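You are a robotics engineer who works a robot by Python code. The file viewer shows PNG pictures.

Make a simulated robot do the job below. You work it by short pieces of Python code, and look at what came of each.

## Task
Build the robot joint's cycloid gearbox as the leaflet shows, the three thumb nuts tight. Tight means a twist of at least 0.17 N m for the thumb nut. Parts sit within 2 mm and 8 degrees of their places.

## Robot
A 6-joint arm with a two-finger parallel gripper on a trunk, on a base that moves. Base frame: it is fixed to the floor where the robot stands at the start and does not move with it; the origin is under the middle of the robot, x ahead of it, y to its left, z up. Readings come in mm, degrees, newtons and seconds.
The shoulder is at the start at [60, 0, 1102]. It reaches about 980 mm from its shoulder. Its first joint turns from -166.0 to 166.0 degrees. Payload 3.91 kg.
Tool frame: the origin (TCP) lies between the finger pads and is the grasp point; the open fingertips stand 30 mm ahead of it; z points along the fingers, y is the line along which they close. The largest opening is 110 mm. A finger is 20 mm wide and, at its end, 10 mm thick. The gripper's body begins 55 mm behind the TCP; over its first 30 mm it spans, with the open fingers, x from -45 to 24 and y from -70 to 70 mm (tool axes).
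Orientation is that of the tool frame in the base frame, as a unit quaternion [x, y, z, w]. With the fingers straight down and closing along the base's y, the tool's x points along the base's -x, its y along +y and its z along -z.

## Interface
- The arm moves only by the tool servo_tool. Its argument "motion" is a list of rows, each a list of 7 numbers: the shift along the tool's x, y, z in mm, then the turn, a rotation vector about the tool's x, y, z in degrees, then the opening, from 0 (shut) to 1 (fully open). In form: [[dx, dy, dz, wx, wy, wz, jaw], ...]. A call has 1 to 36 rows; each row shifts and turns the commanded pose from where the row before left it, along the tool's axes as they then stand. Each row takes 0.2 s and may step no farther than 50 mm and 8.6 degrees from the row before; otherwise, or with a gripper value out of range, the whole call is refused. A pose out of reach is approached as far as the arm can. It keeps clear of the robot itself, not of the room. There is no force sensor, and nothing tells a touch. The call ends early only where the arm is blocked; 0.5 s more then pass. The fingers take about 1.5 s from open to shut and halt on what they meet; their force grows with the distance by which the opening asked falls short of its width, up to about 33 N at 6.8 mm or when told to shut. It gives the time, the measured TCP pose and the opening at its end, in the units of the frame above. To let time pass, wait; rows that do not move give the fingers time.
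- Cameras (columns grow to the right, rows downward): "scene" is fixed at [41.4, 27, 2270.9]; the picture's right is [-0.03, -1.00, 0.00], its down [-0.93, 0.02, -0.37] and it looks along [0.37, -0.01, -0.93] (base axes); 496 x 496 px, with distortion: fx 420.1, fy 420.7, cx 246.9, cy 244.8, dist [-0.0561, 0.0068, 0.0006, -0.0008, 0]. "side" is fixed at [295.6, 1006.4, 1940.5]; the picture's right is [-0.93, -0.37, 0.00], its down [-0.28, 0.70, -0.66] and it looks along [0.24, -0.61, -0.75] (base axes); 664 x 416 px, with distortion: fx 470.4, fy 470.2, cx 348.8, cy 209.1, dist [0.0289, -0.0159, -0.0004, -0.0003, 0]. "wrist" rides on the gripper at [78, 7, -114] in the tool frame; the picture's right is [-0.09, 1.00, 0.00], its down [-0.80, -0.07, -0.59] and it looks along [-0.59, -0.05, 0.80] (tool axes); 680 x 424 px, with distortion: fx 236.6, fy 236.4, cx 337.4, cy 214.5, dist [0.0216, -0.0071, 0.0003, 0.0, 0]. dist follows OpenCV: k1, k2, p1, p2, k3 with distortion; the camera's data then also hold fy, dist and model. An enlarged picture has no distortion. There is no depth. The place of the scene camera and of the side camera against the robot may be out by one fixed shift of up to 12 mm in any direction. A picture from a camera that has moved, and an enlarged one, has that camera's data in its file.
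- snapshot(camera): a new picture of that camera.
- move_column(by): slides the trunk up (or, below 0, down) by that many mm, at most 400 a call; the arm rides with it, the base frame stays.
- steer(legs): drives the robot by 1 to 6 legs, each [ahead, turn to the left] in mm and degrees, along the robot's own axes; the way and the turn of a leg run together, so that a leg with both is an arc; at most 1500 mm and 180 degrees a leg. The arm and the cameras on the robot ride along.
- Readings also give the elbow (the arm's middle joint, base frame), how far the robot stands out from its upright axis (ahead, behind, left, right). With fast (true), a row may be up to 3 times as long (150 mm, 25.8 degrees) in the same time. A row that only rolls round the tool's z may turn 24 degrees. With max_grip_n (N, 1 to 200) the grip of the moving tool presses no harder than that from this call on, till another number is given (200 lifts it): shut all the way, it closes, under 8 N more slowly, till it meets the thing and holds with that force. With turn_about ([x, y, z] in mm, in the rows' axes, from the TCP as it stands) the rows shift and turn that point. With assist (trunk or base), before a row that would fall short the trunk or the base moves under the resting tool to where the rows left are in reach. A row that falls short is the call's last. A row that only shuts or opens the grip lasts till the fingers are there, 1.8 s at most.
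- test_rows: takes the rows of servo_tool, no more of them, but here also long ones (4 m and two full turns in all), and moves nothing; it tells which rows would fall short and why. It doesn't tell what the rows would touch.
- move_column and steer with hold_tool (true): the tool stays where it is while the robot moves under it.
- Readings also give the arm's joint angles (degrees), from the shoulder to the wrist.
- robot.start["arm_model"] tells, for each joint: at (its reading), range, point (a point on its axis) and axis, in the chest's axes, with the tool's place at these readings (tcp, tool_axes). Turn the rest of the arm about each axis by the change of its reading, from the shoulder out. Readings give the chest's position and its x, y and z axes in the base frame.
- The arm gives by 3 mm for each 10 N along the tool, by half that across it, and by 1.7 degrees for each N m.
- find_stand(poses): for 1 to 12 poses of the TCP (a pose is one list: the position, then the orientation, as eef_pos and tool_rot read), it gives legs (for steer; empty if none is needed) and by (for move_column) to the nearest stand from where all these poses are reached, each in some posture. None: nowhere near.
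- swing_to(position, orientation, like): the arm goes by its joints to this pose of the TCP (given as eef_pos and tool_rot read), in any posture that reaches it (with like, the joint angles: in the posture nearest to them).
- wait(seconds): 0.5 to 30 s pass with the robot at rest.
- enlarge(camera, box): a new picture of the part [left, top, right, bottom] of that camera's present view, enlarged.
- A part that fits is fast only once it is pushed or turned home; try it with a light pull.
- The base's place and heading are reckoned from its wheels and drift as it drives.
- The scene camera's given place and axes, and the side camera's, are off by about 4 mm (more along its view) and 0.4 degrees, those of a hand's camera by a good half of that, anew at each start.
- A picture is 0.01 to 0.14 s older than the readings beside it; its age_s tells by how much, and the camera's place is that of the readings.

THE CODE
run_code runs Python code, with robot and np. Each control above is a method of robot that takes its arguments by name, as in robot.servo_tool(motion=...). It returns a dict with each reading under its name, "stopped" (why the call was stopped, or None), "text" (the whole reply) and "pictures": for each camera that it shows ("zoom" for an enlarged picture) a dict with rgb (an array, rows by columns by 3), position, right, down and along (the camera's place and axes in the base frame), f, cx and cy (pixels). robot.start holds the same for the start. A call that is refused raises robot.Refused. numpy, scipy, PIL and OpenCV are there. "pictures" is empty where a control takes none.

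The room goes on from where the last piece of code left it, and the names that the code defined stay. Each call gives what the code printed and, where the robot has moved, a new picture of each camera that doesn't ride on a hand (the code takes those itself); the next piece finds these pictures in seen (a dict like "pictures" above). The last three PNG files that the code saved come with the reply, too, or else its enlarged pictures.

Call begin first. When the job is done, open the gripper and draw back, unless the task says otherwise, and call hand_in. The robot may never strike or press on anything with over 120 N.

Request:
begin()

```text
The code runs in /workdir/runs/start0.
time: 0.0
eef_pos: [93.9, 438.0, 1235.0]
tool_rot: [0.0, 1.0, -0.001, 0.0]
width: 109.8
joint angles: [-85.6, 4.9, 0.0, 99.8, 0.0, 75.3, 85.6]
elbow: [69.3, 71.7, 1495.6]
trunk travel left (down, up): [-527.0, 83.0]
robot x, y, heading: [-0.3, -2.2, 0.2]
stands out: [260.0, 260.0, 508.0, 263.0]
chest position: [-0.7, 0.3, 1102.9]
chest axes: [[1.0, 0.0001, 0.0], [-0.0001, 1.0, -0.0001], [0.0, 0.0001, 1.0]]
at 0 s; pictures: scene, side
```

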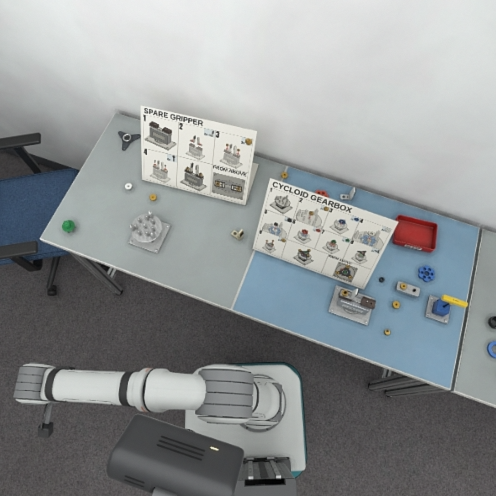

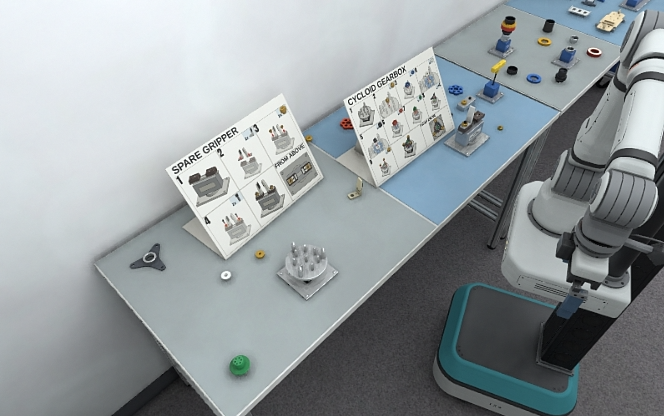

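```python
print(robot.start.keys())
print(robot.start['arm_model'])
print(robot.start['text'])
from PIL import Image
r=robot.enlarge(camera='scene',box=[250,170,400,320])
print(r['pictures']['zoom']['rgb'].shape)
print(r['text'])
Image.fromarray(r['pictures']['zoom']['rgb']).save('a.png')
r=robot.enlarge(camera='side',box=[335,40,465,190])
Image.fromarray(r['pictures']['zoom']['rgb']).save('b.png')
```

```text
dict_keys(['stopped', 'text', 'time', 'eef_pos', 'tool_rot', 'width', 'joint angles', 'elbow', 'trunk travel left (down, up)', 'robot x, y, heading', 'stands out', 'chest position', 'chest axes', 'pictures', 'arm_model'])
{'at': [-85.61, 4.87, 0.0, 99.85, 0.01, 75.27, 85.57], 'range': [[-164.0, 164.0], [-84.0, 118.0], [0.0, 0.0], [2.0, 147.0], [-164.0, 164.0], [-115.0, 115.0], [-172.0, 172.0]], 'point': [[60.0, -0.1, -159.8], [60.0, -0.1, 0.2], [60.8, 10.1, 119.7], [65.5, 71.3, 395.5], [75.0, 195.1, 402.0], [93.7, 437.7, 338.1], [93.6, 437.7, 268.1]], 'axis': [[0.0, 0.0001, -1.0], [-0.9971, 0.0765, 0.0], [0.0, 0.0, 0.0], [-0.9971, 0.0765, 0.0], [0.074, 0.9644, -0.254], [-0.9971, 0.0766, 0.0003], [-0.0002, 0.0004, -1.0]], 'slides': [False, False, False, False, False, False, False], 'tcp': [93.6, 437.8, 133.1], 'tool_axes': [[-1.0, -0.0007, 0.0002], [-0.0007, 1.0, 0.0004], [-0.0002, 0.0004, -1.0]]}
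time: 0.0
eef_pos: [93.9, 438.0, 1235.0]
tool_rot: [0.0, 1.0, -0.001, 0.0]
width: 109.8
joint angles: [-85.6, 4.9, 0.0, 99.8, 0.0, 75.3, 85.6]
elbow: [69.3, 71.7, 1495.6]
trunk travel left (down, up): [-527.0, 83.0]
robot x, y, heading: [-0.3, -2.2, 0.2]
stands out: [260.0, 260.0, 508.0, 263.0]
chest position: [-0.7, 0.3, 1102.9]
chest axes: [[1.0, 0.0001, 0.0], [-0.0001, 1.0, -0.0001], [0.0, 0.0001, 1.0]]
(496, 496, 3)
3.27 times; it has an f, cx and cy of its own
at 0 s; pictures: a.png, b.png
```

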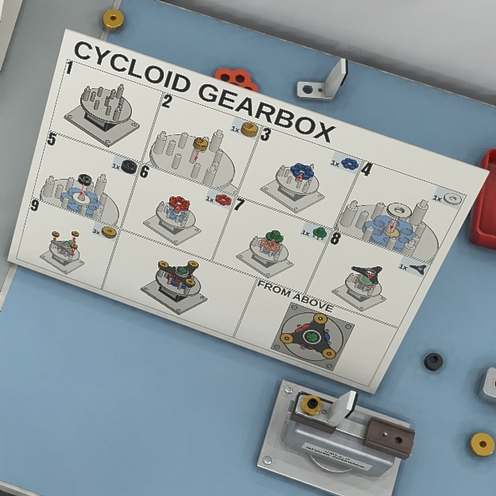

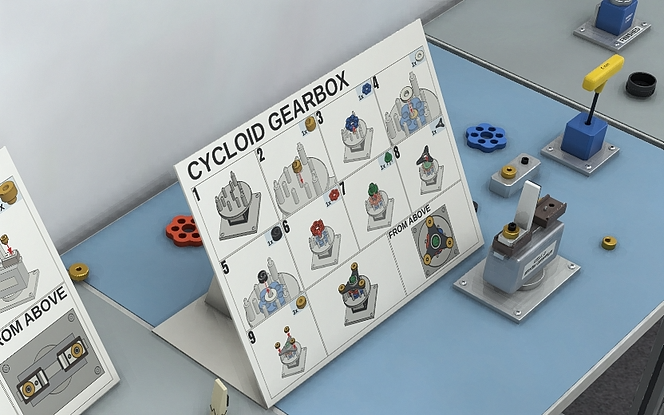

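```python
def zoom(cam,box,name=None):
    r=robot.enlarge(camera=cam,box=[int(b) for b in box])
    p=r['pictures']['zoom']
    if name: Image.fromarray(p['rgb']).save(name)
    return p
def up(p,s=2):
    im=Image.fromarray(p['rgb']); return im.resize((int(im.width*s),int(im.height*s)),Image.LANCZOS)
up(zoom('scene',[255,180,335,260])).save('a.png')
up(zoom('scene',[320,195,400,275])).save('b.png')
up(zoom('scene',[285,220,365,300])).save('c.png')
```

```text
at 0 s; pictures: a.png, b.png, c.png
```

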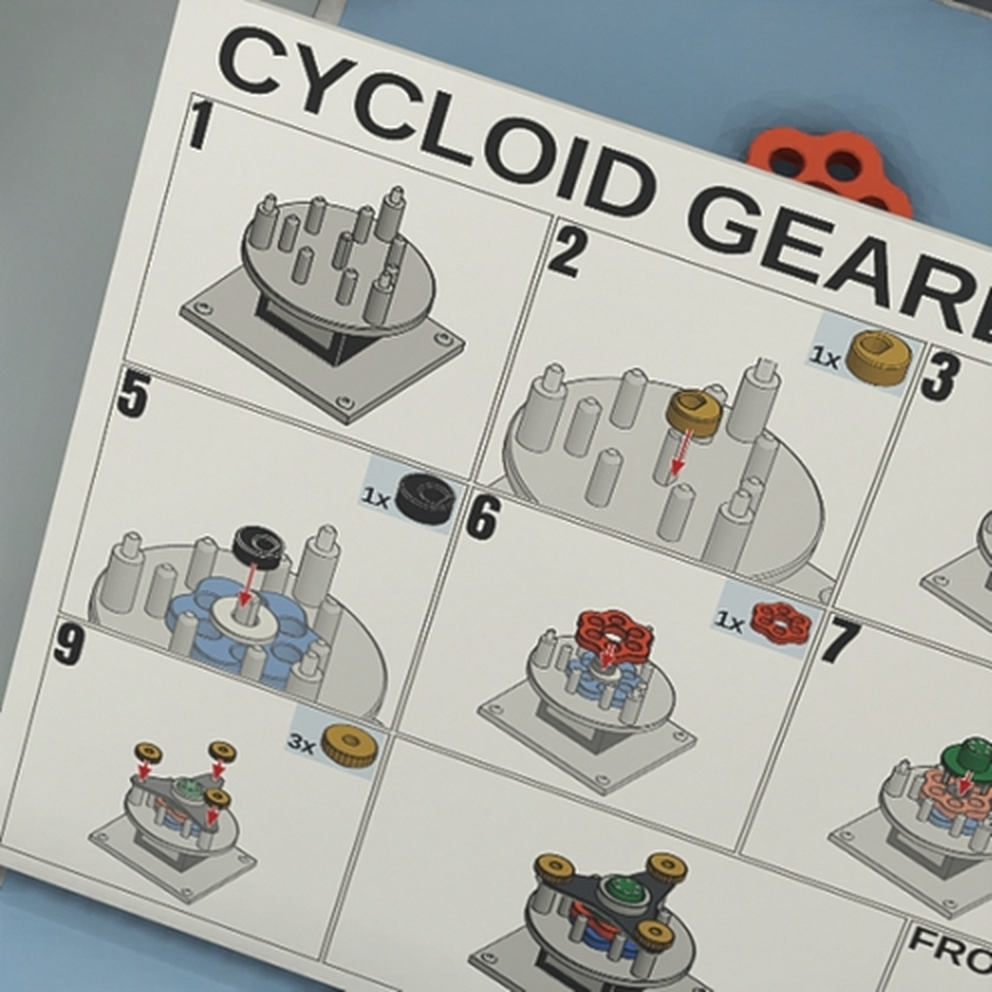

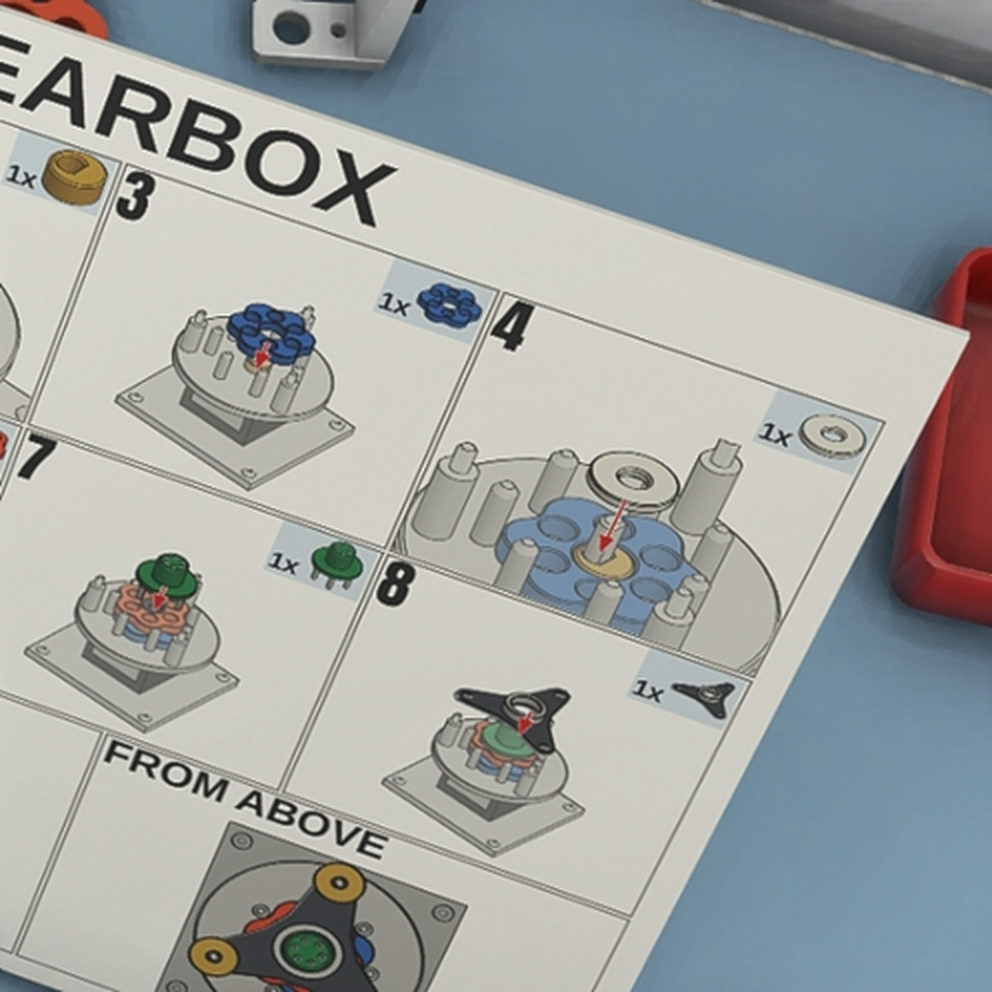

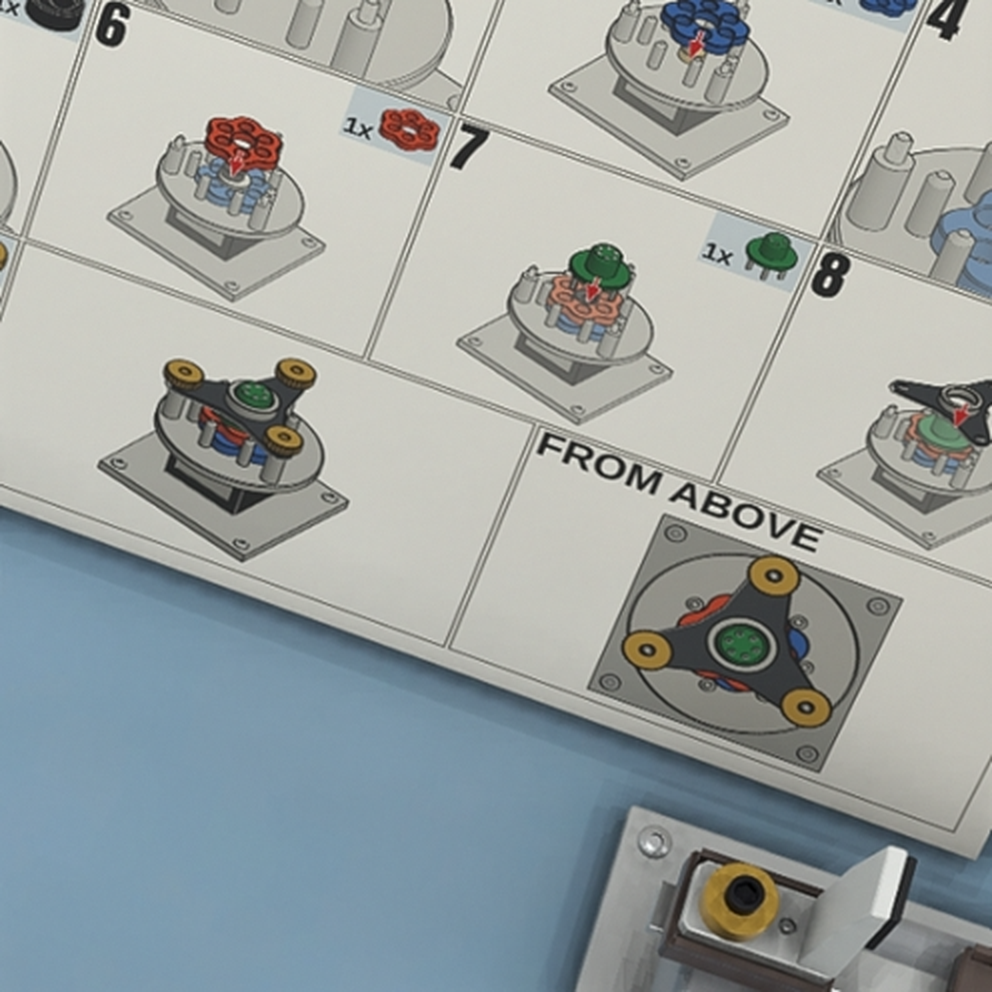

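```python
up(zoom('scene',[40,110,190,260])).save('a.png')
up(zoom('scene',[350,200,496,346])).save('b.png')
up(zoom('scene',[210,140,370,300])).save('c.png')
```

```text
at 0 s; pictures: a.png, b.png, c.png
```

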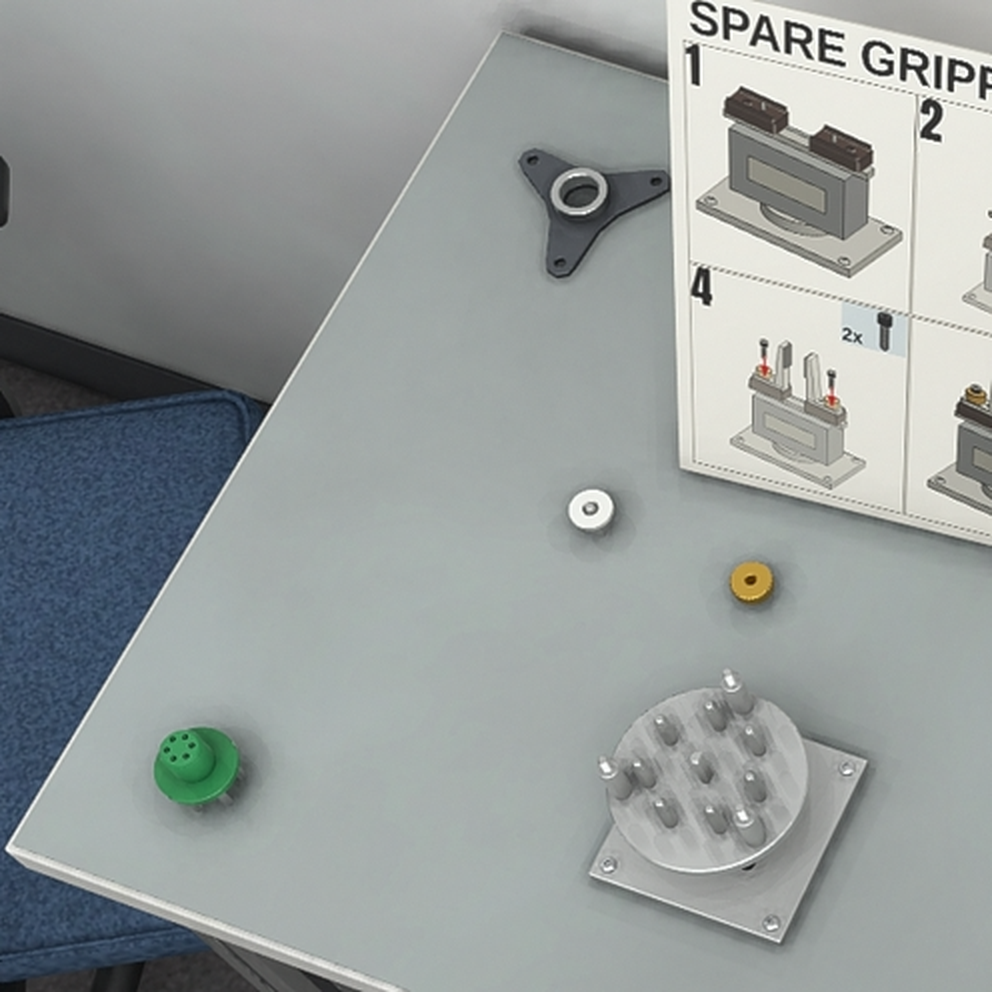

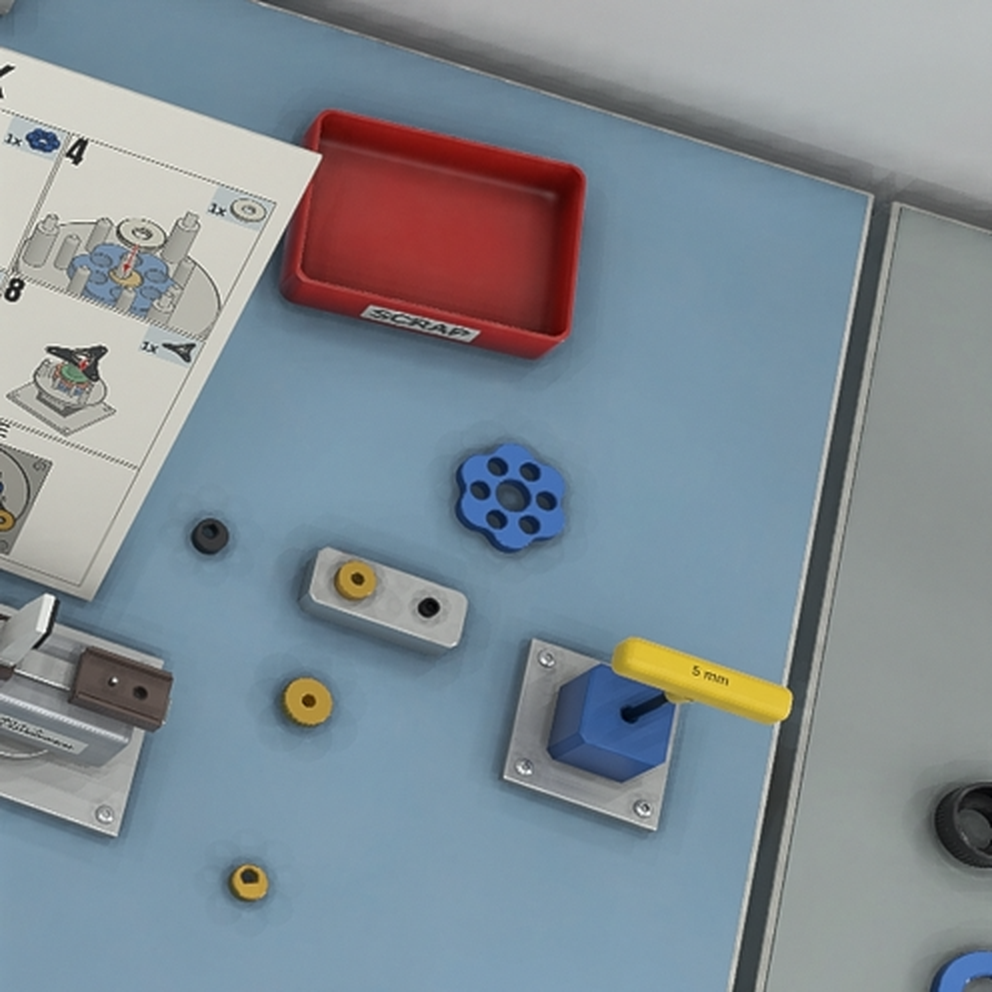

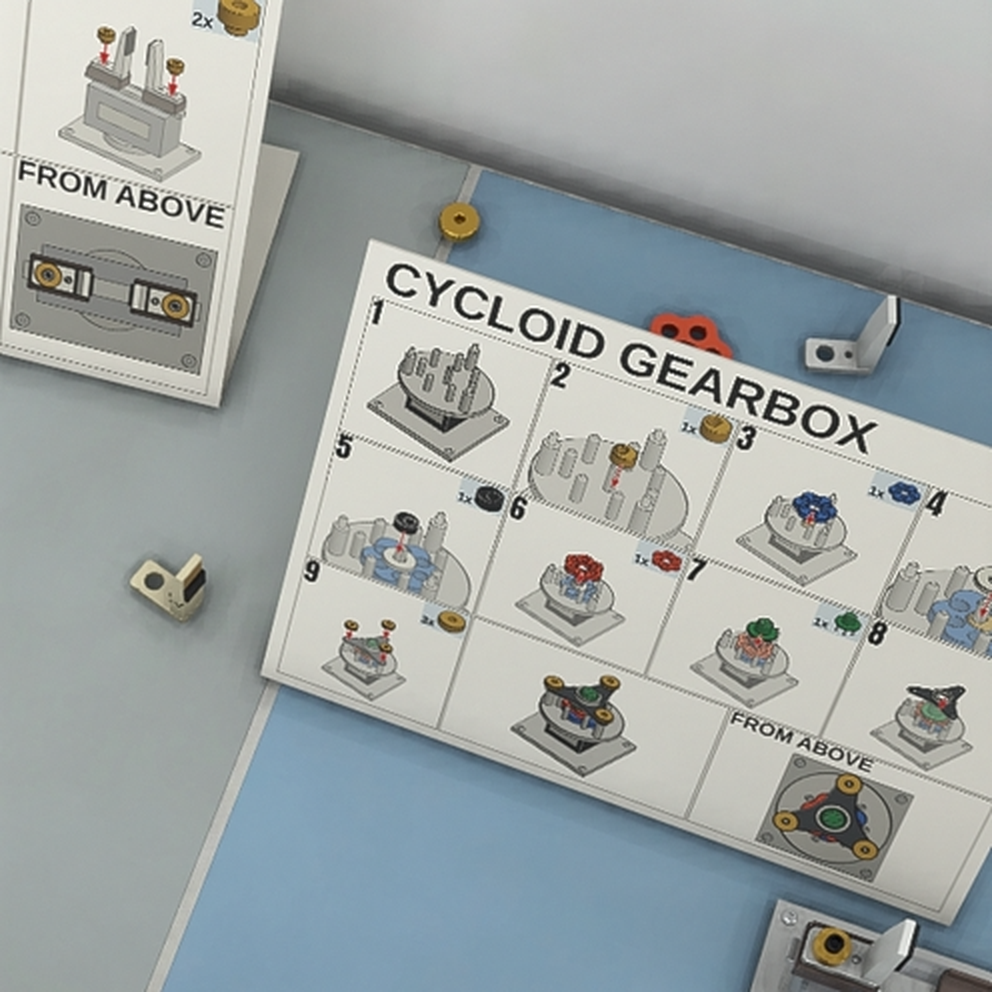

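```python
import cv2
from scipy.spatial.transform import Rotation as Rot
np.set_printoptions(precision=2,suppress=True,linewidth=150)
for k,p in robot.start['pictures'].items():
    print(k,{a:(b if a!='rgb' else b.shape) for a,b in p.items()})
p=zoom('side',[200,230,350,330]); print({a:(b if a!='rgb' else b.shape) for a,b in p.items()})
up(p,1.5).save('a.png')
up(zoom('side',[430,50,560,170]),1.5).save('b.png')
up(zoom('side',[290,90,400,210]),1.5).save('c.png')
```

```text
scene {'position': array([  41.4,   27. , 2270.9]), 'right': array([-0.03, -1.  ,  0.  ]), 'down': array([-0.93,  0.02, -0.37]), 'along': array([ 0.37, -0.01, -0.93]), 'f': 420.1, 'cx': 246.9, 'cy': 244.8, 'fy': 420.7, 'dist': array([-0.06,  0.01,  0.  , -0.  ,  0.  ]), 'model': 'radial', 'age_s': 0.087, 'rgb': (496, 496, 3)}
wrist {'position': array([  17.8,  446.5, 1349.3]), 'right': array([ 0.09,  1.  , -0.  ]), 'down': array([ 0.8 , -0.07,  0.59]), 'along': array([ 0.59, -0.05, -0.8 ]), 'f': 236.6, 'cx': 337.4, 'cy': 214.5, 'fy': 236.4, 'dist': array([ 0.02, -0.01,  0.  ,  0.  ,  0.  ]), 'model': 'radial', 'age_s': 0.083, 'rgb': (424, 680, 3)}
side {'position': array([ 295.6, 1006.4, 1940.5]), 'right': array([-0.93, -0.37,  0.  ]), 'down': array([-0.28,  0.7 , -0.66]), 'along': array([ 0.24, -0.61, -0.75]), 'f': 470.4, 'cx': 348.8, 'cy': 209.1, 'fy': 470.2, 'dist': array([ 0.03, -0.02, -0.  , -0.  ,  0.  ]), 'model': 'radial', 'age_s': 0.089, 'rgb': (416, 664, 3)}
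{'position': array([ 295.6, 1006.4, 1940.5]), 'right': array([-0.93, -0.37,  0.  ]), 'down': array([-0.28,  0.7 , -0.66]), 'along': array([ 0.24, -0.61, -0.75]), 'f': 1953.9, 'cx': 637.3, 'cy': -86.9, 'age_s': 0.089, 'rgb': (415, 664, 3)}
at 0 s; pictures: a.png, b.png, c.png
```

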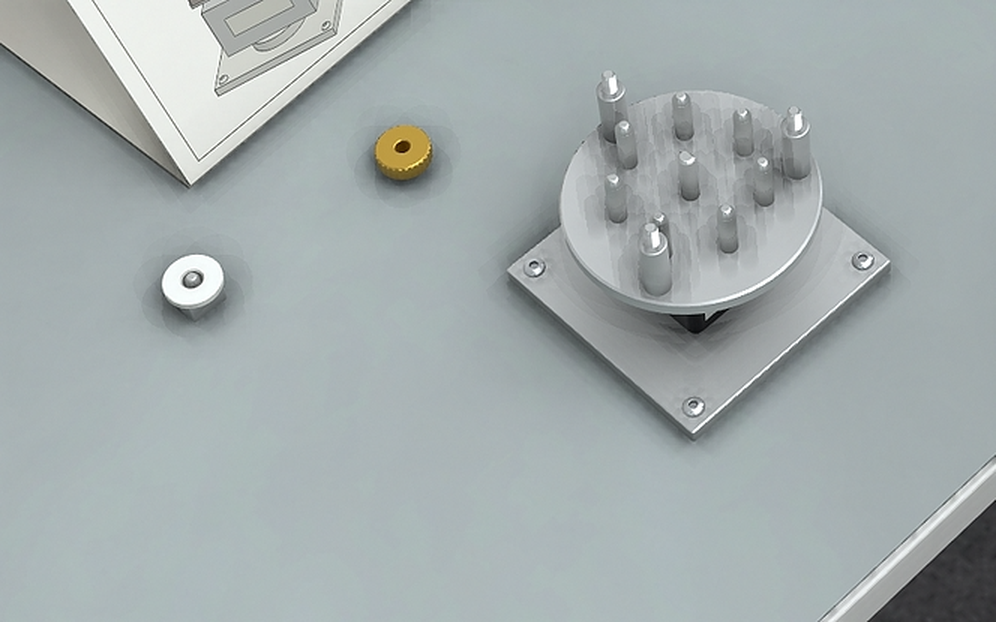

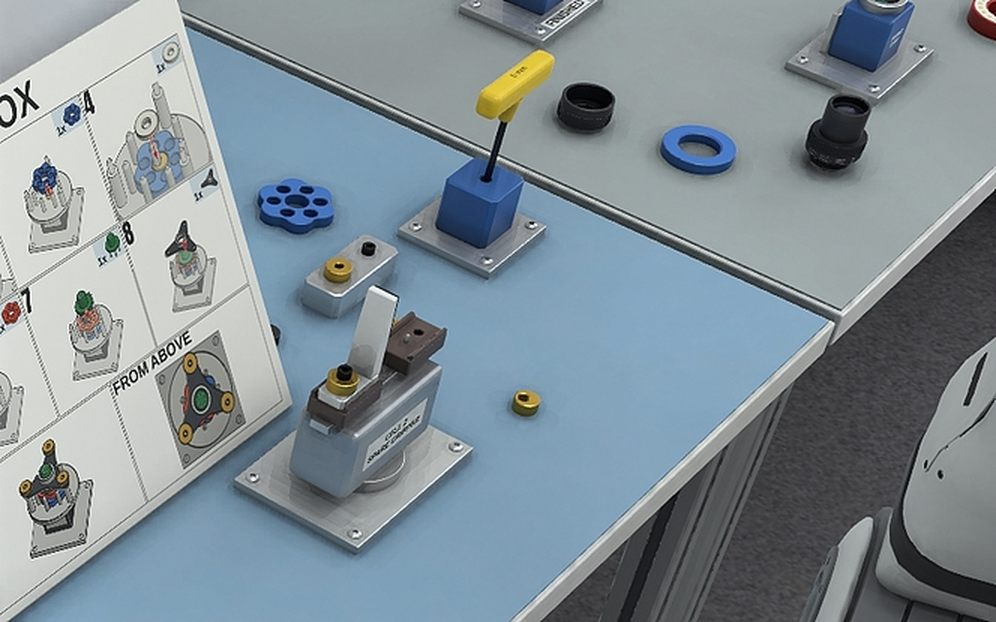

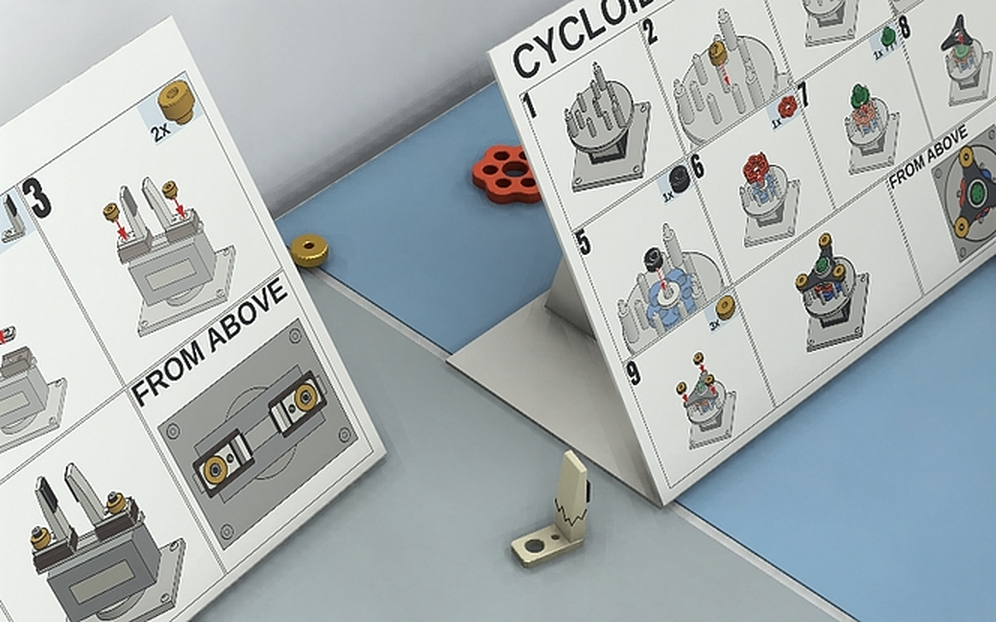

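```python
np.set_printoptions(precision=4,suppress=True,linewidth=150)
def camR(p): return np.array([p['right'],p['down'],p['along']],float).T
def ray(p,uv):
    fy=p.get('fy',p['f'])
    K=np.array([[p['f'],0,p['cx']],[0,fy,p['cy']],[0,0,1.]])
    if 'dist' in p and p['dist'] is not None:
        n=cv2.undistortPoints(np.array([[uv]],float),K,np.array(p['dist'],float))[0,0]
    else: n=np.array([(uv[0]-p['cx'])/p['f'],(uv[1]-p['cy'])/fy])
    d=camR(p)@np.array([n[0],n[1],1.]); return np.array(p['position'],float),d/np.linalg.norm(d)
def proj(p,X):
    X=np.atleast_2d(np.array(X,float)); c=(X-np.array(p['position']))@camR(p)
    fy=p.get('fy',p['f'])
    K=np.array([[p['f'],0,p['cx']],[0,fy,p['cy']],[0,0,1.]])
    d=np.array(p['dist'],float) if 'dist' in p and p['dist'] is not None else np.zeros(5)
    return cv2.projectPoints(c,np.zeros(3),np.zeros(3),K,d)[0][:,0,:]
def onz(p,uv,z):
    o,d=ray(p,uv); return o+d*(z-o[2])/d[2]
def tri(*pairs):
    A=np.zeros((3,3));b=np.zeros(3);rs=[]
    for p,uv in pairs:
        o,d=ray(p,uv);M=np.eye(3)-np.outer(d,d);A+=M;b+=M@o;rs.append((o,M))
    X=np.linalg.solve(A,b); return X,[round(float(np.linalg.norm(M@(X-o))),2) for o,M in rs]
SC=robot.start['pictures']['scene'];SD=robot.start['pictures']['side']
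print(camR(SC),camR(SD))
zA=zoom('scene',[40,110,190,260]); zB=zoom('scene',[350,200,496,346]); zC=zoom('scene',[210,140,370,300])
sA=zoom('side',[200,230,350,330]); sB=zoom('side',[430,50,560,170]); sC=zoom('side',[290,90,400,210])
def s2(u,v,s=2): return ((u+.5)/s-.5,(v+.5)/s-.5)
for n,a,b in [('nutA',(zA,s2(751,580)),(sA,s2(402,146,1.5))),('washer',(zA,s2(590,508)),(sA,s2(192,279,1.5))),
 ('shaft top',(zA,s2(697,758)),(sA,s2(687,156,1.5))),
 ('stud1',(zA,s2(728,675)),(sA,s2(609,75,1.5))),('stud2',(zA,s2(741,813)),(sA,s2(795,110,1.5))),('stud3',(zA,s2(603,761)),(sA,s2(651,228,1.5))),
 ('platecorner',(zA,s2(589,874)),(sA,s2(693,432,1.5))),('platecorner',(zA,s2(781,940)),(sA,s2(890,262,1.5))),
 ('blue',(zB,s2(513,495)),(sB,s2(296,199,1.5))),('brass',(zB,s2(250,877)),(sB,s2(523,397,1.5))),
 ('nutB',(zC,s2(459,219)),(sC,s2(310,245,1.5))),
 ('leafC TL',(zC,s2(371,239)),(sC,s2(490,50,1.5))),('leafC BL',(zC,s2(262,675)),(sC,s2(667,503,1.5))),
 ('leafG BR',(zC,s2(219,405)),(sC,s2(386,453,1.5))),
 ('leafC TR',(SC,(397,222)),(SD,(432,47))),('leafC BR',(SC,(363,288)),(SD,(455,127))),
 ('leafG TL',(SC,(141,106)),(SD,(166,168))),('leafG TR',(SC,(257,131)),(SD,(283,93))),('leafG BL',(SC,(141,180)),(SD,(225,259))),
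 ('green',(SC,(68,224)),(SD,(239,362))),('cover',(SC,(127,138)),(SD,(150,258))),
 ('key',(zB,s2(700,677)),(sB,s2(517,77,1.5))),
 ('table far left',(SC,(117,112)),(SD,(94,261))),
 ]:
    print(n,*tri(a,b))
```

```text
[[-0.0251 -0.9289  0.3694]
 [-0.9997  0.0233 -0.0093]
 [ 0.     -0.3695 -0.9292]] [[-0.9297 -0.2763  0.2434]
 [-0.3682  0.6976 -0.6146]
 [ 0.     -0.661  -0.7504]]
nutA [815.9555 367.0325 853.4865] [5.0, 5.0]
washer [865.8434 465.4845 855.4213] [5.01, 5.01]
shaft top [665.5009 371.6909 929.2158] [4.38, 4.38]
stud1 [708.7655 354.5241 943.319 ] [4.77, 4.77]
stud2 [627.0825 342.4233 943.2923] [5.27, 5.27]
stud3 [658.6662 418.5942 943.049 ] [4.44, 4.44]
platecorner [632.6666 449.3234 846.6548] [4.32, 4.32]
platecorner [588.9175 338.3095 846.2188] [3.3, 3.3]
blue [ 484.2024 -628.1544  854.5657] [4.33, 4.33]
brass [ 282.8401 -455.7994  852.53  ] [3.71, 3.71]
nutB [ 898.0053 -140.6796  857.5239] [4.67, 4.67]
leafC TL [ 733.4888  -64.4569 1111.0239] [3.73, 3.73]
leafC BL [594.3606  -7.389  849.9671] [3.75, 3.75]
leafG BR [775.0061  13.8594 846.8352] [3.88, 3.88]
leafC TR [ 568.966  -446.6428 1111.3886] [2.8, 2.8]
leafC BR [ 433.427  -389.6982  856.7691] [2.24, 2.24]
leafG TL [1038.2706  370.5301 1109.3194] [7.07, 7.07]
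leafG TR [ 914.5169  -28.8303 1111.0952] [3.0, 3.0]
leafG BL [895.9158 418.901  850.8602] [7.25, 7.25]
green [701.3408 671.4534 871.6537] [4.0, 4.0]
cover [1095.0641  491.769   849.6672] [5.95, 5.95]
key [ 350.1916 -641.4611  982.5891] [3.27, 3.27]
table far left [1242.3729  551.6876  836.3785] [7.34, 7.34]
at 0 s; pictures: 016_zoom.png, 017_zoom.png, 018_zoom.png
```

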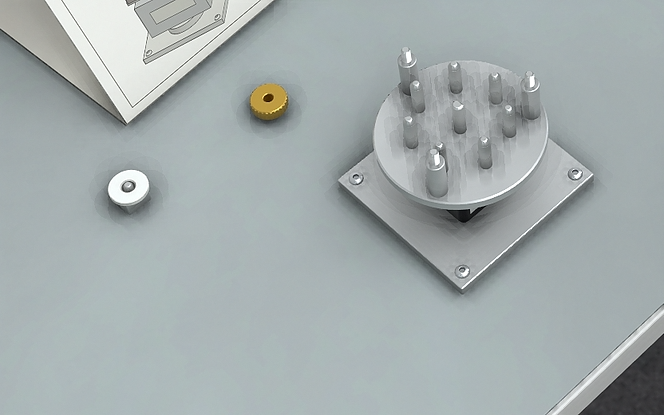

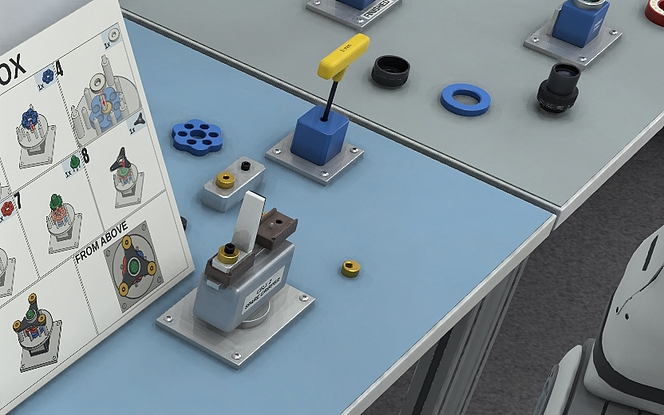

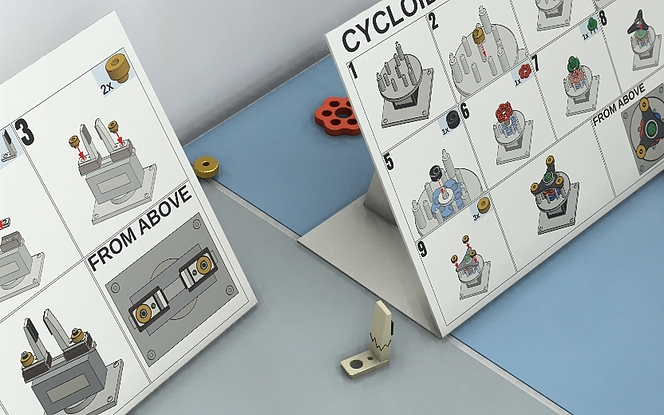

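```python
np.set_printoptions(precision=1,suppress=True,linewidth=150)
for n,uv in [('front left',(41,240)),('front mid',(233,310)),('front right',(451,390)),('far right',(478,230)),('far left',(117,112))]:
    print(n,onz(SC,uv,843))
print('black',onz(zB,s2(210,532),853),'nutC',onz(zB,s2(308,700),853),'red',onz(zC,s2(692,350),853),onz(sC,s2(516,170,1.5),853))
print('gripper thing',onz(zB,s2(50,600),1000), 'finger',onz(zC,s2(150,580),848))
print('block',onz(zB,s2(310,575),865),onz(zB,s2(465,615),865))
def Rdown(yaw):
    # fingers down; yaw = direction (deg) in which the camera looks horizontally (= -tool x)
    a=np.radians(yaw); x=-np.array([np.cos(a),np.sin(a),0]); z=np.array([0,0,-1.]); return np.array([x,np.cross(z,x),z]).T
def q(R): return Rot.from_matrix(R).as_quat().tolist()
print(q(Rdown(0)))
for n,P in [('base',[665,372,930]),('brass',[283,-456,865]),('blue',[484,-628,865]),('red',[790,-270,865]),('nutB',[898,-140,865]),('cover',[1095,492,865]),('green',[701,671,880]),('washer',[866,465,870])]:
    r=robot.find_stand(poses=[P+q(Rdown(0)),[P[0],P[1],P[2]+100]+q(Rdown(0))]); print(n,r['text'])
```

```text
front left [647.7 778.1 843. ]
front mid [368.7  66.7 843. ]
front right [  81.8 -643.1  843. ]
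far right [ 647.5 -862.3  843. ]
far left [1227.3  547.3  843. ]
black [ 463.5 -460.9  853. ] nutC [ 370.5 -499.1  853. ] red [ 798.2 -279.6  853. ] [ 804.8 -276.   853. ]
gripper thing [ 387.9 -329.  1000. ] finger [653.8  58.3 848. ]
block [ 434.9 -506.3  865. ] [ 411.1 -584.6  865. ]
[-0.0, 1.0, 0.0, 0.0]
base legs: [[0.0, 45.0], [106.1, 0.0], [0.0, -45.0]]
by: 0.0
brass legs: []
by: 0.0
blue legs: [[0.0, 76.0], [-309.2, 0.0], [0.0, -76.0]]
by: 0.0
red legs: [[0.0, -18.4], [237.2, 0.0], [0.0, 18.4]]
by: -200.0
nutB legs: [[300.0, 0.0]]
by: -200.0
cover legs: [[0.0, 35.5], [645.2, 0.0], [0.0, -35.5]]
by: -200.0
green legs: [[0.0, 63.4], [335.4, 0.0], [0.0, -63.4]]
by: 0.0
washer legs: [[0.0, 59.0], [437.3, 0.0], [0.0, -59.0]]
by: 0.0
at 0 s; pictures: scene, side
```

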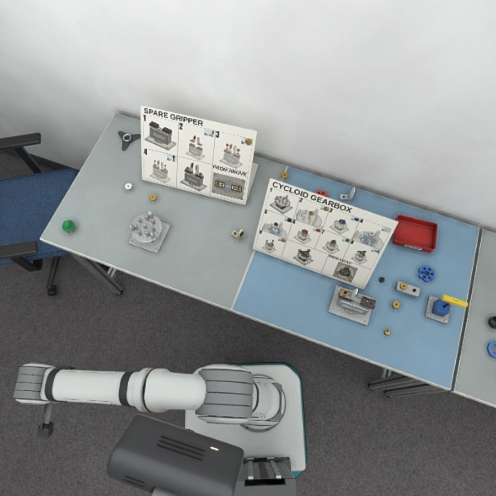

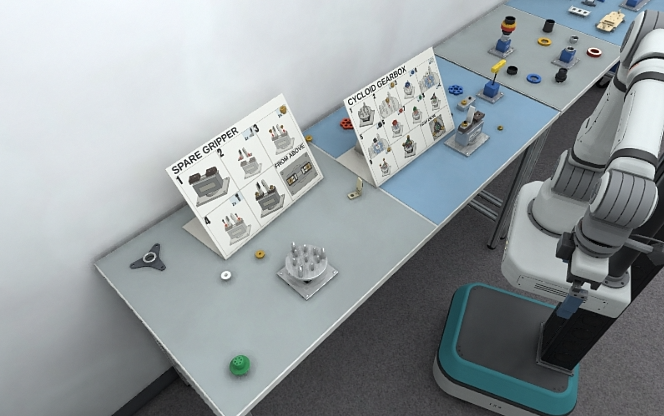

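```python
import time
rS=zoom('side',[400,150,664,416]); up(rS,1.5).save('a.png')
rT=zoom('scene',[150,290,440,496]); up(rT,2).save('b.png')
up(zoom('scene',[0,120,200,320]),2).save('c.png')
```

```text
at 0 s; pictures: a.png, b.png, c.png
```

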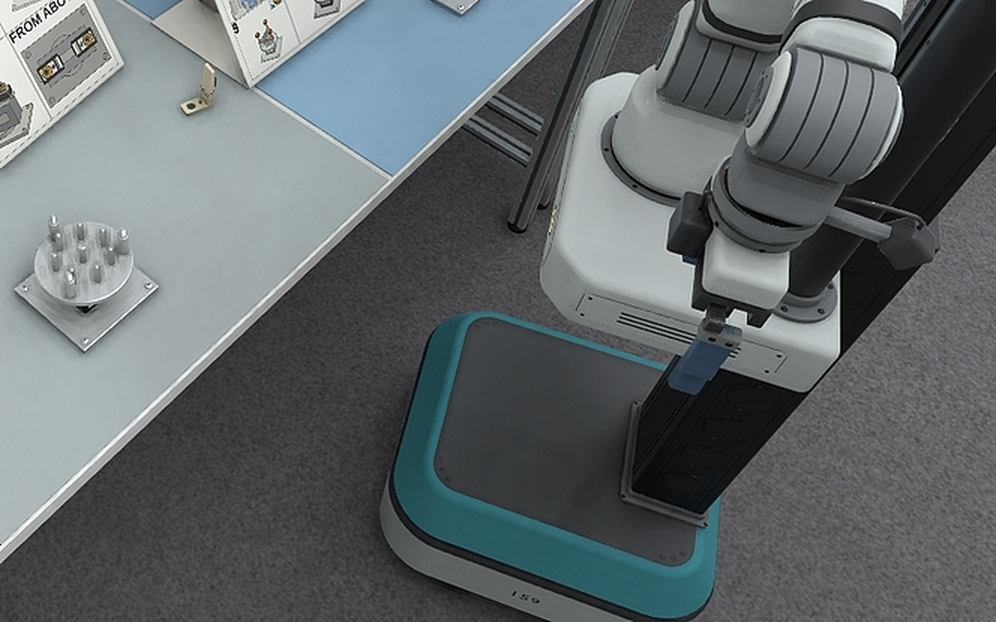

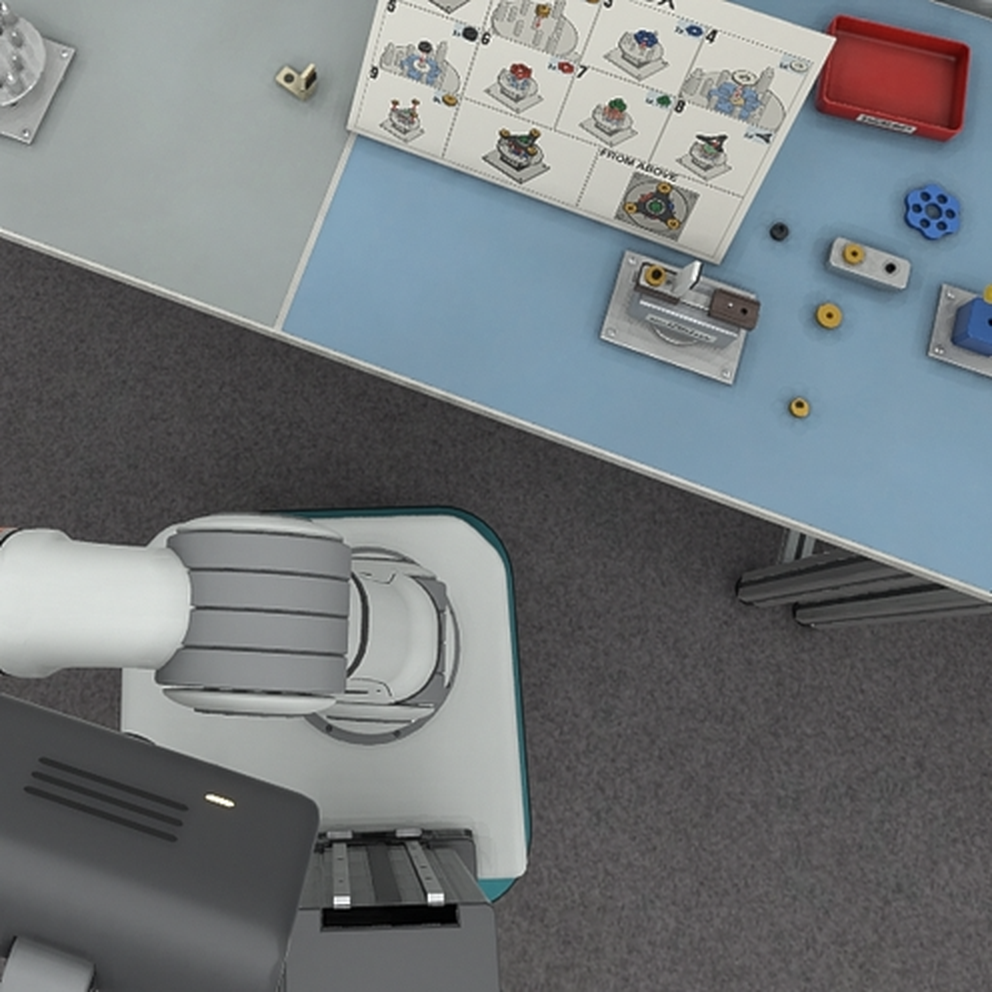

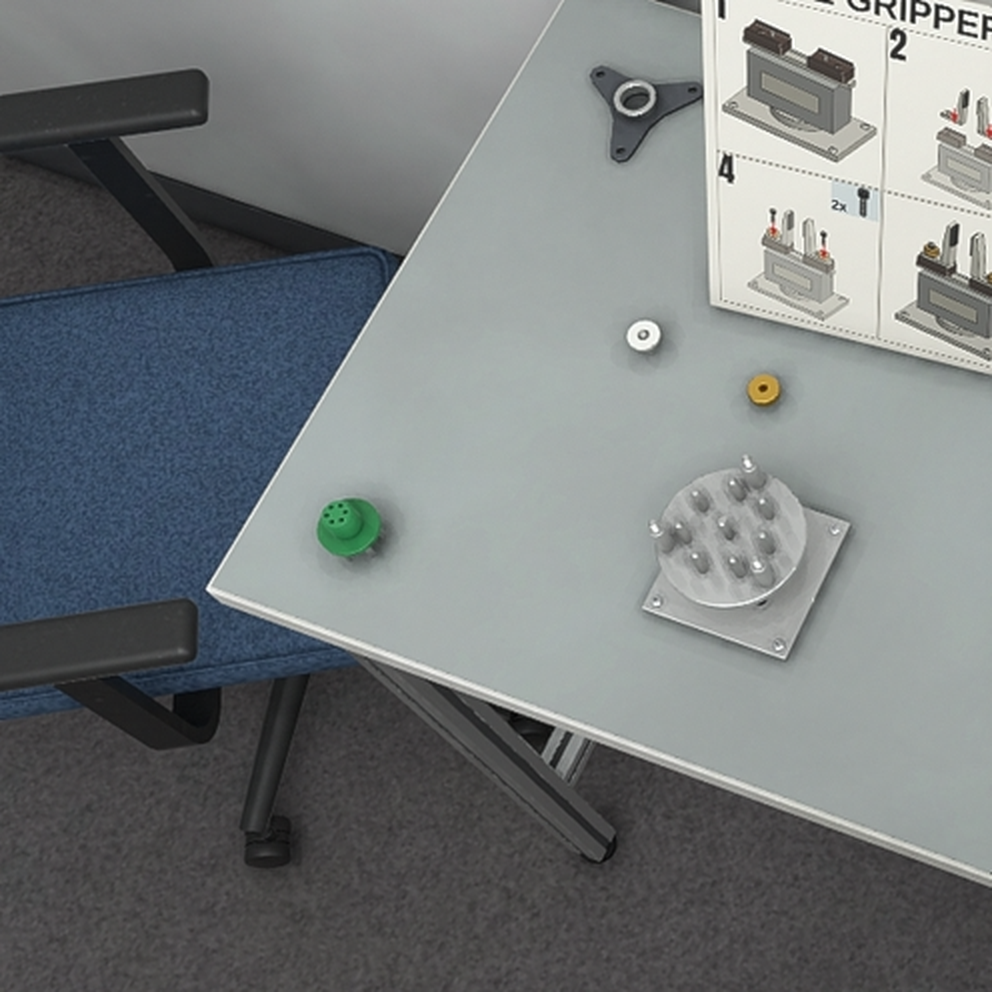

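```python
TH=np.radians(-21.7); Un=np.array([np.cos(TH),np.sin(TH),0]); Vn=np.array([-np.sin(TH),np.cos(TH),0]); Zn=np.array([0,0,1.])
def uv(P): P=np.array(P,float); return np.array([P@Un,P@Vn,P[2]])
def W(u,v,z): return u*Un+v*Vn+z*Zn
print('platform rear left?',tri((rT,s2(145,740)),(rS,s2(780,318,1.5))))
for z in (800,835,870):
    print(z,[onz(rT,s2(*a),z) for a in [(400,517),(505,570),(525,872),(122,690),(180,525)]])
    print('   side',[onz(rS,s2(*a,1.5),z) for a in [(590,90),(550,240),(585,275),(838,350)]])
zc=zoom('scene',[0,120,200,320])
print('legs',uv(onz(zc,s2(600,848),10)),uv(onz(rT,s2(750,590),10)),uv(onz(rT,s2(805,612),10)))
print('chair caster',uv(onz(zc,s2(268,850),20)),'armrest',uv(onz(zc,s2(195,630),680)))
print('wall base',uv(onz(zc,s2(250,245),0)), uv(onz(zc,s2(250,212),100)))
for n,px in [('front left',(41,240)),('front mid',(233,310)),('front right',(451,390)),('far right',(478,230)),('far left',(117,112))]:
    print(n,uv(onz(SC,px,843)))
print('leaflet C back plate',uv(onz(sC,s2(447,360,1.5),845)),'G back',uv(onz(zC,s2(299,152),845)))
print('wall side',uv(onz(SD,(120,412),0)),uv(onz(SD,(170,372),0)))
Image.fromarray(rS['rgb']).save('a.png')
```

```text
platform rear left? (array([-31.5, 194.4, 953.1]), [23.02, 23.02])
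800 [array([185.5, -49. , 800. ]), array([ 131.5, -152.2,  800. ]), array([-137.1, -151.6,  800. ]), array([ 29.6, 228.9, 800. ]), array([183.2, 174.7, 800. ])]
   side [array([ 158.7, -228.4,  800. ]), array([168.5,  60.3, 800. ]), array([119.3,  98.4, 800. ]), array([-173.1,   96.8,  800. ])]
835 [array([182. , -47.2, 835. ]), array([ 129.3, -147.9,  835. ]), array([-132.8, -147.3,  835. ]), array([ 29.8, 224.1, 835. ]), array([179.9, 171.1, 835. ])]
   side [array([ 162.9, -190.5,  835. ]), array([172.4,  89.3, 835. ]), array([124.7, 126.3, 835. ]), array([-158.7,  124.7,  835. ])]
870 [array([178.6, -45.4, 870. ]), array([ 127.2, -143.6,  870. ]), array([-128.6, -143.1,  870. ]), array([ 30.1, 219.3, 870. ]), array([176.5, 167.6, 870. ])]
   side [array([ 167.1, -152.6,  870. ]), array([176.3, 118.4, 870. ]), array([130.1, 154.2, 870. ]), array([-144.3,  152.7,  870. ])]
legs [360.7 920.9  10. ] [ 361.3 -526.1   10. ] [ 359.3 -612.6   10. ]
chair caster [ 225.6 1272.3   20. ] armrest [ 314.2 1066.2  680. ]
wall base [ 931.6 1718.3    0. ] [ 934. 1669.  100.]
front left [314.1 962.4 843. ]
front mid [317.9 198.3 843. ]
front right [ 313.8 -567.3  843. ]
far right [ 920.5 -561.7  843. ]
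far left [938.  962.3 843. ]
leaflet C back plate [753.5 209.5 845. ] G back [900.2 313.4 845. ]
wall side [ 999.2 1200.2    0. ] [995.7 976.8   0. ]
at 0 s; pictures: a.png
```

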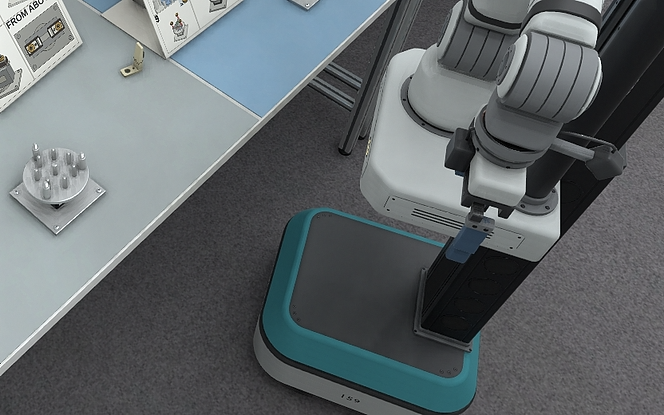

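```python
r=robot.steer(legs=[[0,68.1],[120,0],[0,-90],[70,0]]); print(r['text'])
```

```text
time: 9.3
eef_pos: [352.2, 465.6, 1236.2]
tool_rot: [0.183, 0.983, -0.001, -0.001]
width: 109.8
joint angles: [-85.5, 5.0, 0.0, 99.7, 0.2, 75.4, 85.5]
elbow: [194.1, 133.3, 1500.2]
trunk travel left (down, up): [-528.0, 82.0]
robot x, y, heading: [113.0, 87.2, -21.1]
stands out: [260.0, 260.0, 509.0, 263.0]
chest position: [109.7, 90.7, 1102.1]
chest axes: [[0.9336, -0.3582, 0.0005], [0.3582, 0.9336, 0.0], [-0.0004, 0.0002, 1.0]]
at 9 s; pictures: scene, side
```

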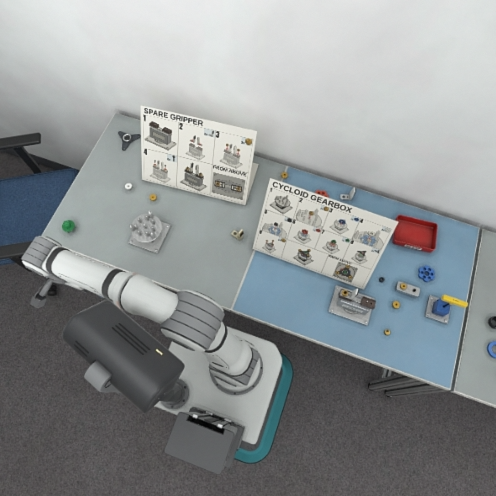

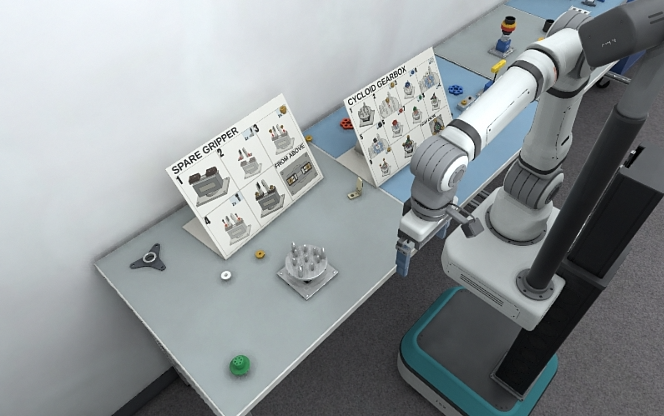

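```python
S={'jaw':1.0}
def upd(r):
    S['r']=r; S['P']=np.array(r['eef_pos'],float); S['R']=Rot.from_quat(r['tool_rot']).as_matrix(); S['w']=r['width']; S['j']=r['joint angles']
    return r
upd(r)
def yawof(R): return np.degrees(np.arctan2(-R[1,0],-R[0,0]))
def st(tag=''):
    print(tag,'P',np.round(S['P'],2).tolist(),'uv',np.round(uv(S['P']),1).tolist(),'yaw %.2f'%yawof(S['R']),'tiltxy',np.round(np.degrees(S['R'][:2,2]),2).tolist(),'w',S['w'],'j',S['j'],'stop',S['r']['stopped'])
def rows_to(P0,R0,P1,R1,jaw,step=30,astep=7.5,n=None):
    dv=Rot.from_matrix(R0.T@R1).as_rotvec(); D=np.array(P1,float)-P0
    if n is None: n=max(1,int(np.ceil(max(np.linalg.norm(D)/step,np.degrees(np.linalg.norm(dv))/astep))))
    rows=[];R=R0.copy()
    for i in range(n):
        rows.append([*(R.T@D/n).tolist(),*np.degrees(dv/n).tolist(),float(jaw)]); R=R@Rot.from_rotvec(dv/n).as_matrix()
    return rows
def send(rows,**kw):
    for i in range(0,len(rows),36):
        r=upd(robot.servo_tool(motion=rows[i:i+36],**kw))
        if r['stopped']: print('STOPPED',r['stopped']); break
    return r
def go(P,R=None,step=30,astep=7.5,**kw):
    R=S['R'] if R is None else R
    return send(rows_to(S['P'],S['R'],P,R,S['jaw'],step,astep),**kw)
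def test(P,R):
    return robot.test_rows(motion=rows_to(S['P'],S['R'],P,R,S['jaw'],100,20))['text']
H=-21.7
print(test(W(430,100,1150),Rdown(H)))
r=go(W(400,300,1230),Rdown(H)); st(); print(r['text']); print(W(400,300,1230), r['pictures'].keys())
r=go(W(440,20,1130),Rdown(H)); st(); print(W(440,20,1130))
p=robot.snapshot(camera='wrist')['pictures']['wrist']; up(p,1.5).save('a.png')
```

```text
every row is in reach
 P [487.7, 130.0, 1228.1] uv [405.1, 301.1, 1228.1] yaw -21.20 tiltxy [-0.07, 0.25] w 109.8 j [-31.6, -10.9, 0.0, 117.4, 0.3, 73.4, 31.9] stop None
time: 12.2
eef_pos: [487.7, 130.0, 1228.1]
tool_rot: [0.184, 0.983, 0.002, -0.001]
width: 109.8
joint angles: [-31.6, -10.9, 0.0, 117.4, 0.3, 73.4, 31.9]
elbow: [126.7, 58.7, 1505.4]
joints allow a turn about the tool's z of: [140.0, -200.0]
trunk travel left (down, up): [-528.0, 82.0]
robot x, y, heading: [112.9, 87.3, -21.1]
stands out: [392.0, 260.0, 263.0, 263.0]
chest position: [110.0, 90.7, 1102.1]
chest axes: [[0.9337, -0.3581, 0.0], [0.3581, 0.9337, -0.0001], [0.0, 0.0001, 1.0]]
[ 482.6  130.8 1230. ] dict_keys([])
 P [410.3, -141.7, 1131.9] uv [433.6, 20.0, 1131.9] yaw -21.79 tiltxy [0.23, -0.04] w 109.8 j [19.5, -6.8, 0.0, 129.2, 0.1, 57.5, -18.7] stop None
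[ 416.2 -144.1 1130. ]
at 15 s; pictures: scene, side, a.png
```

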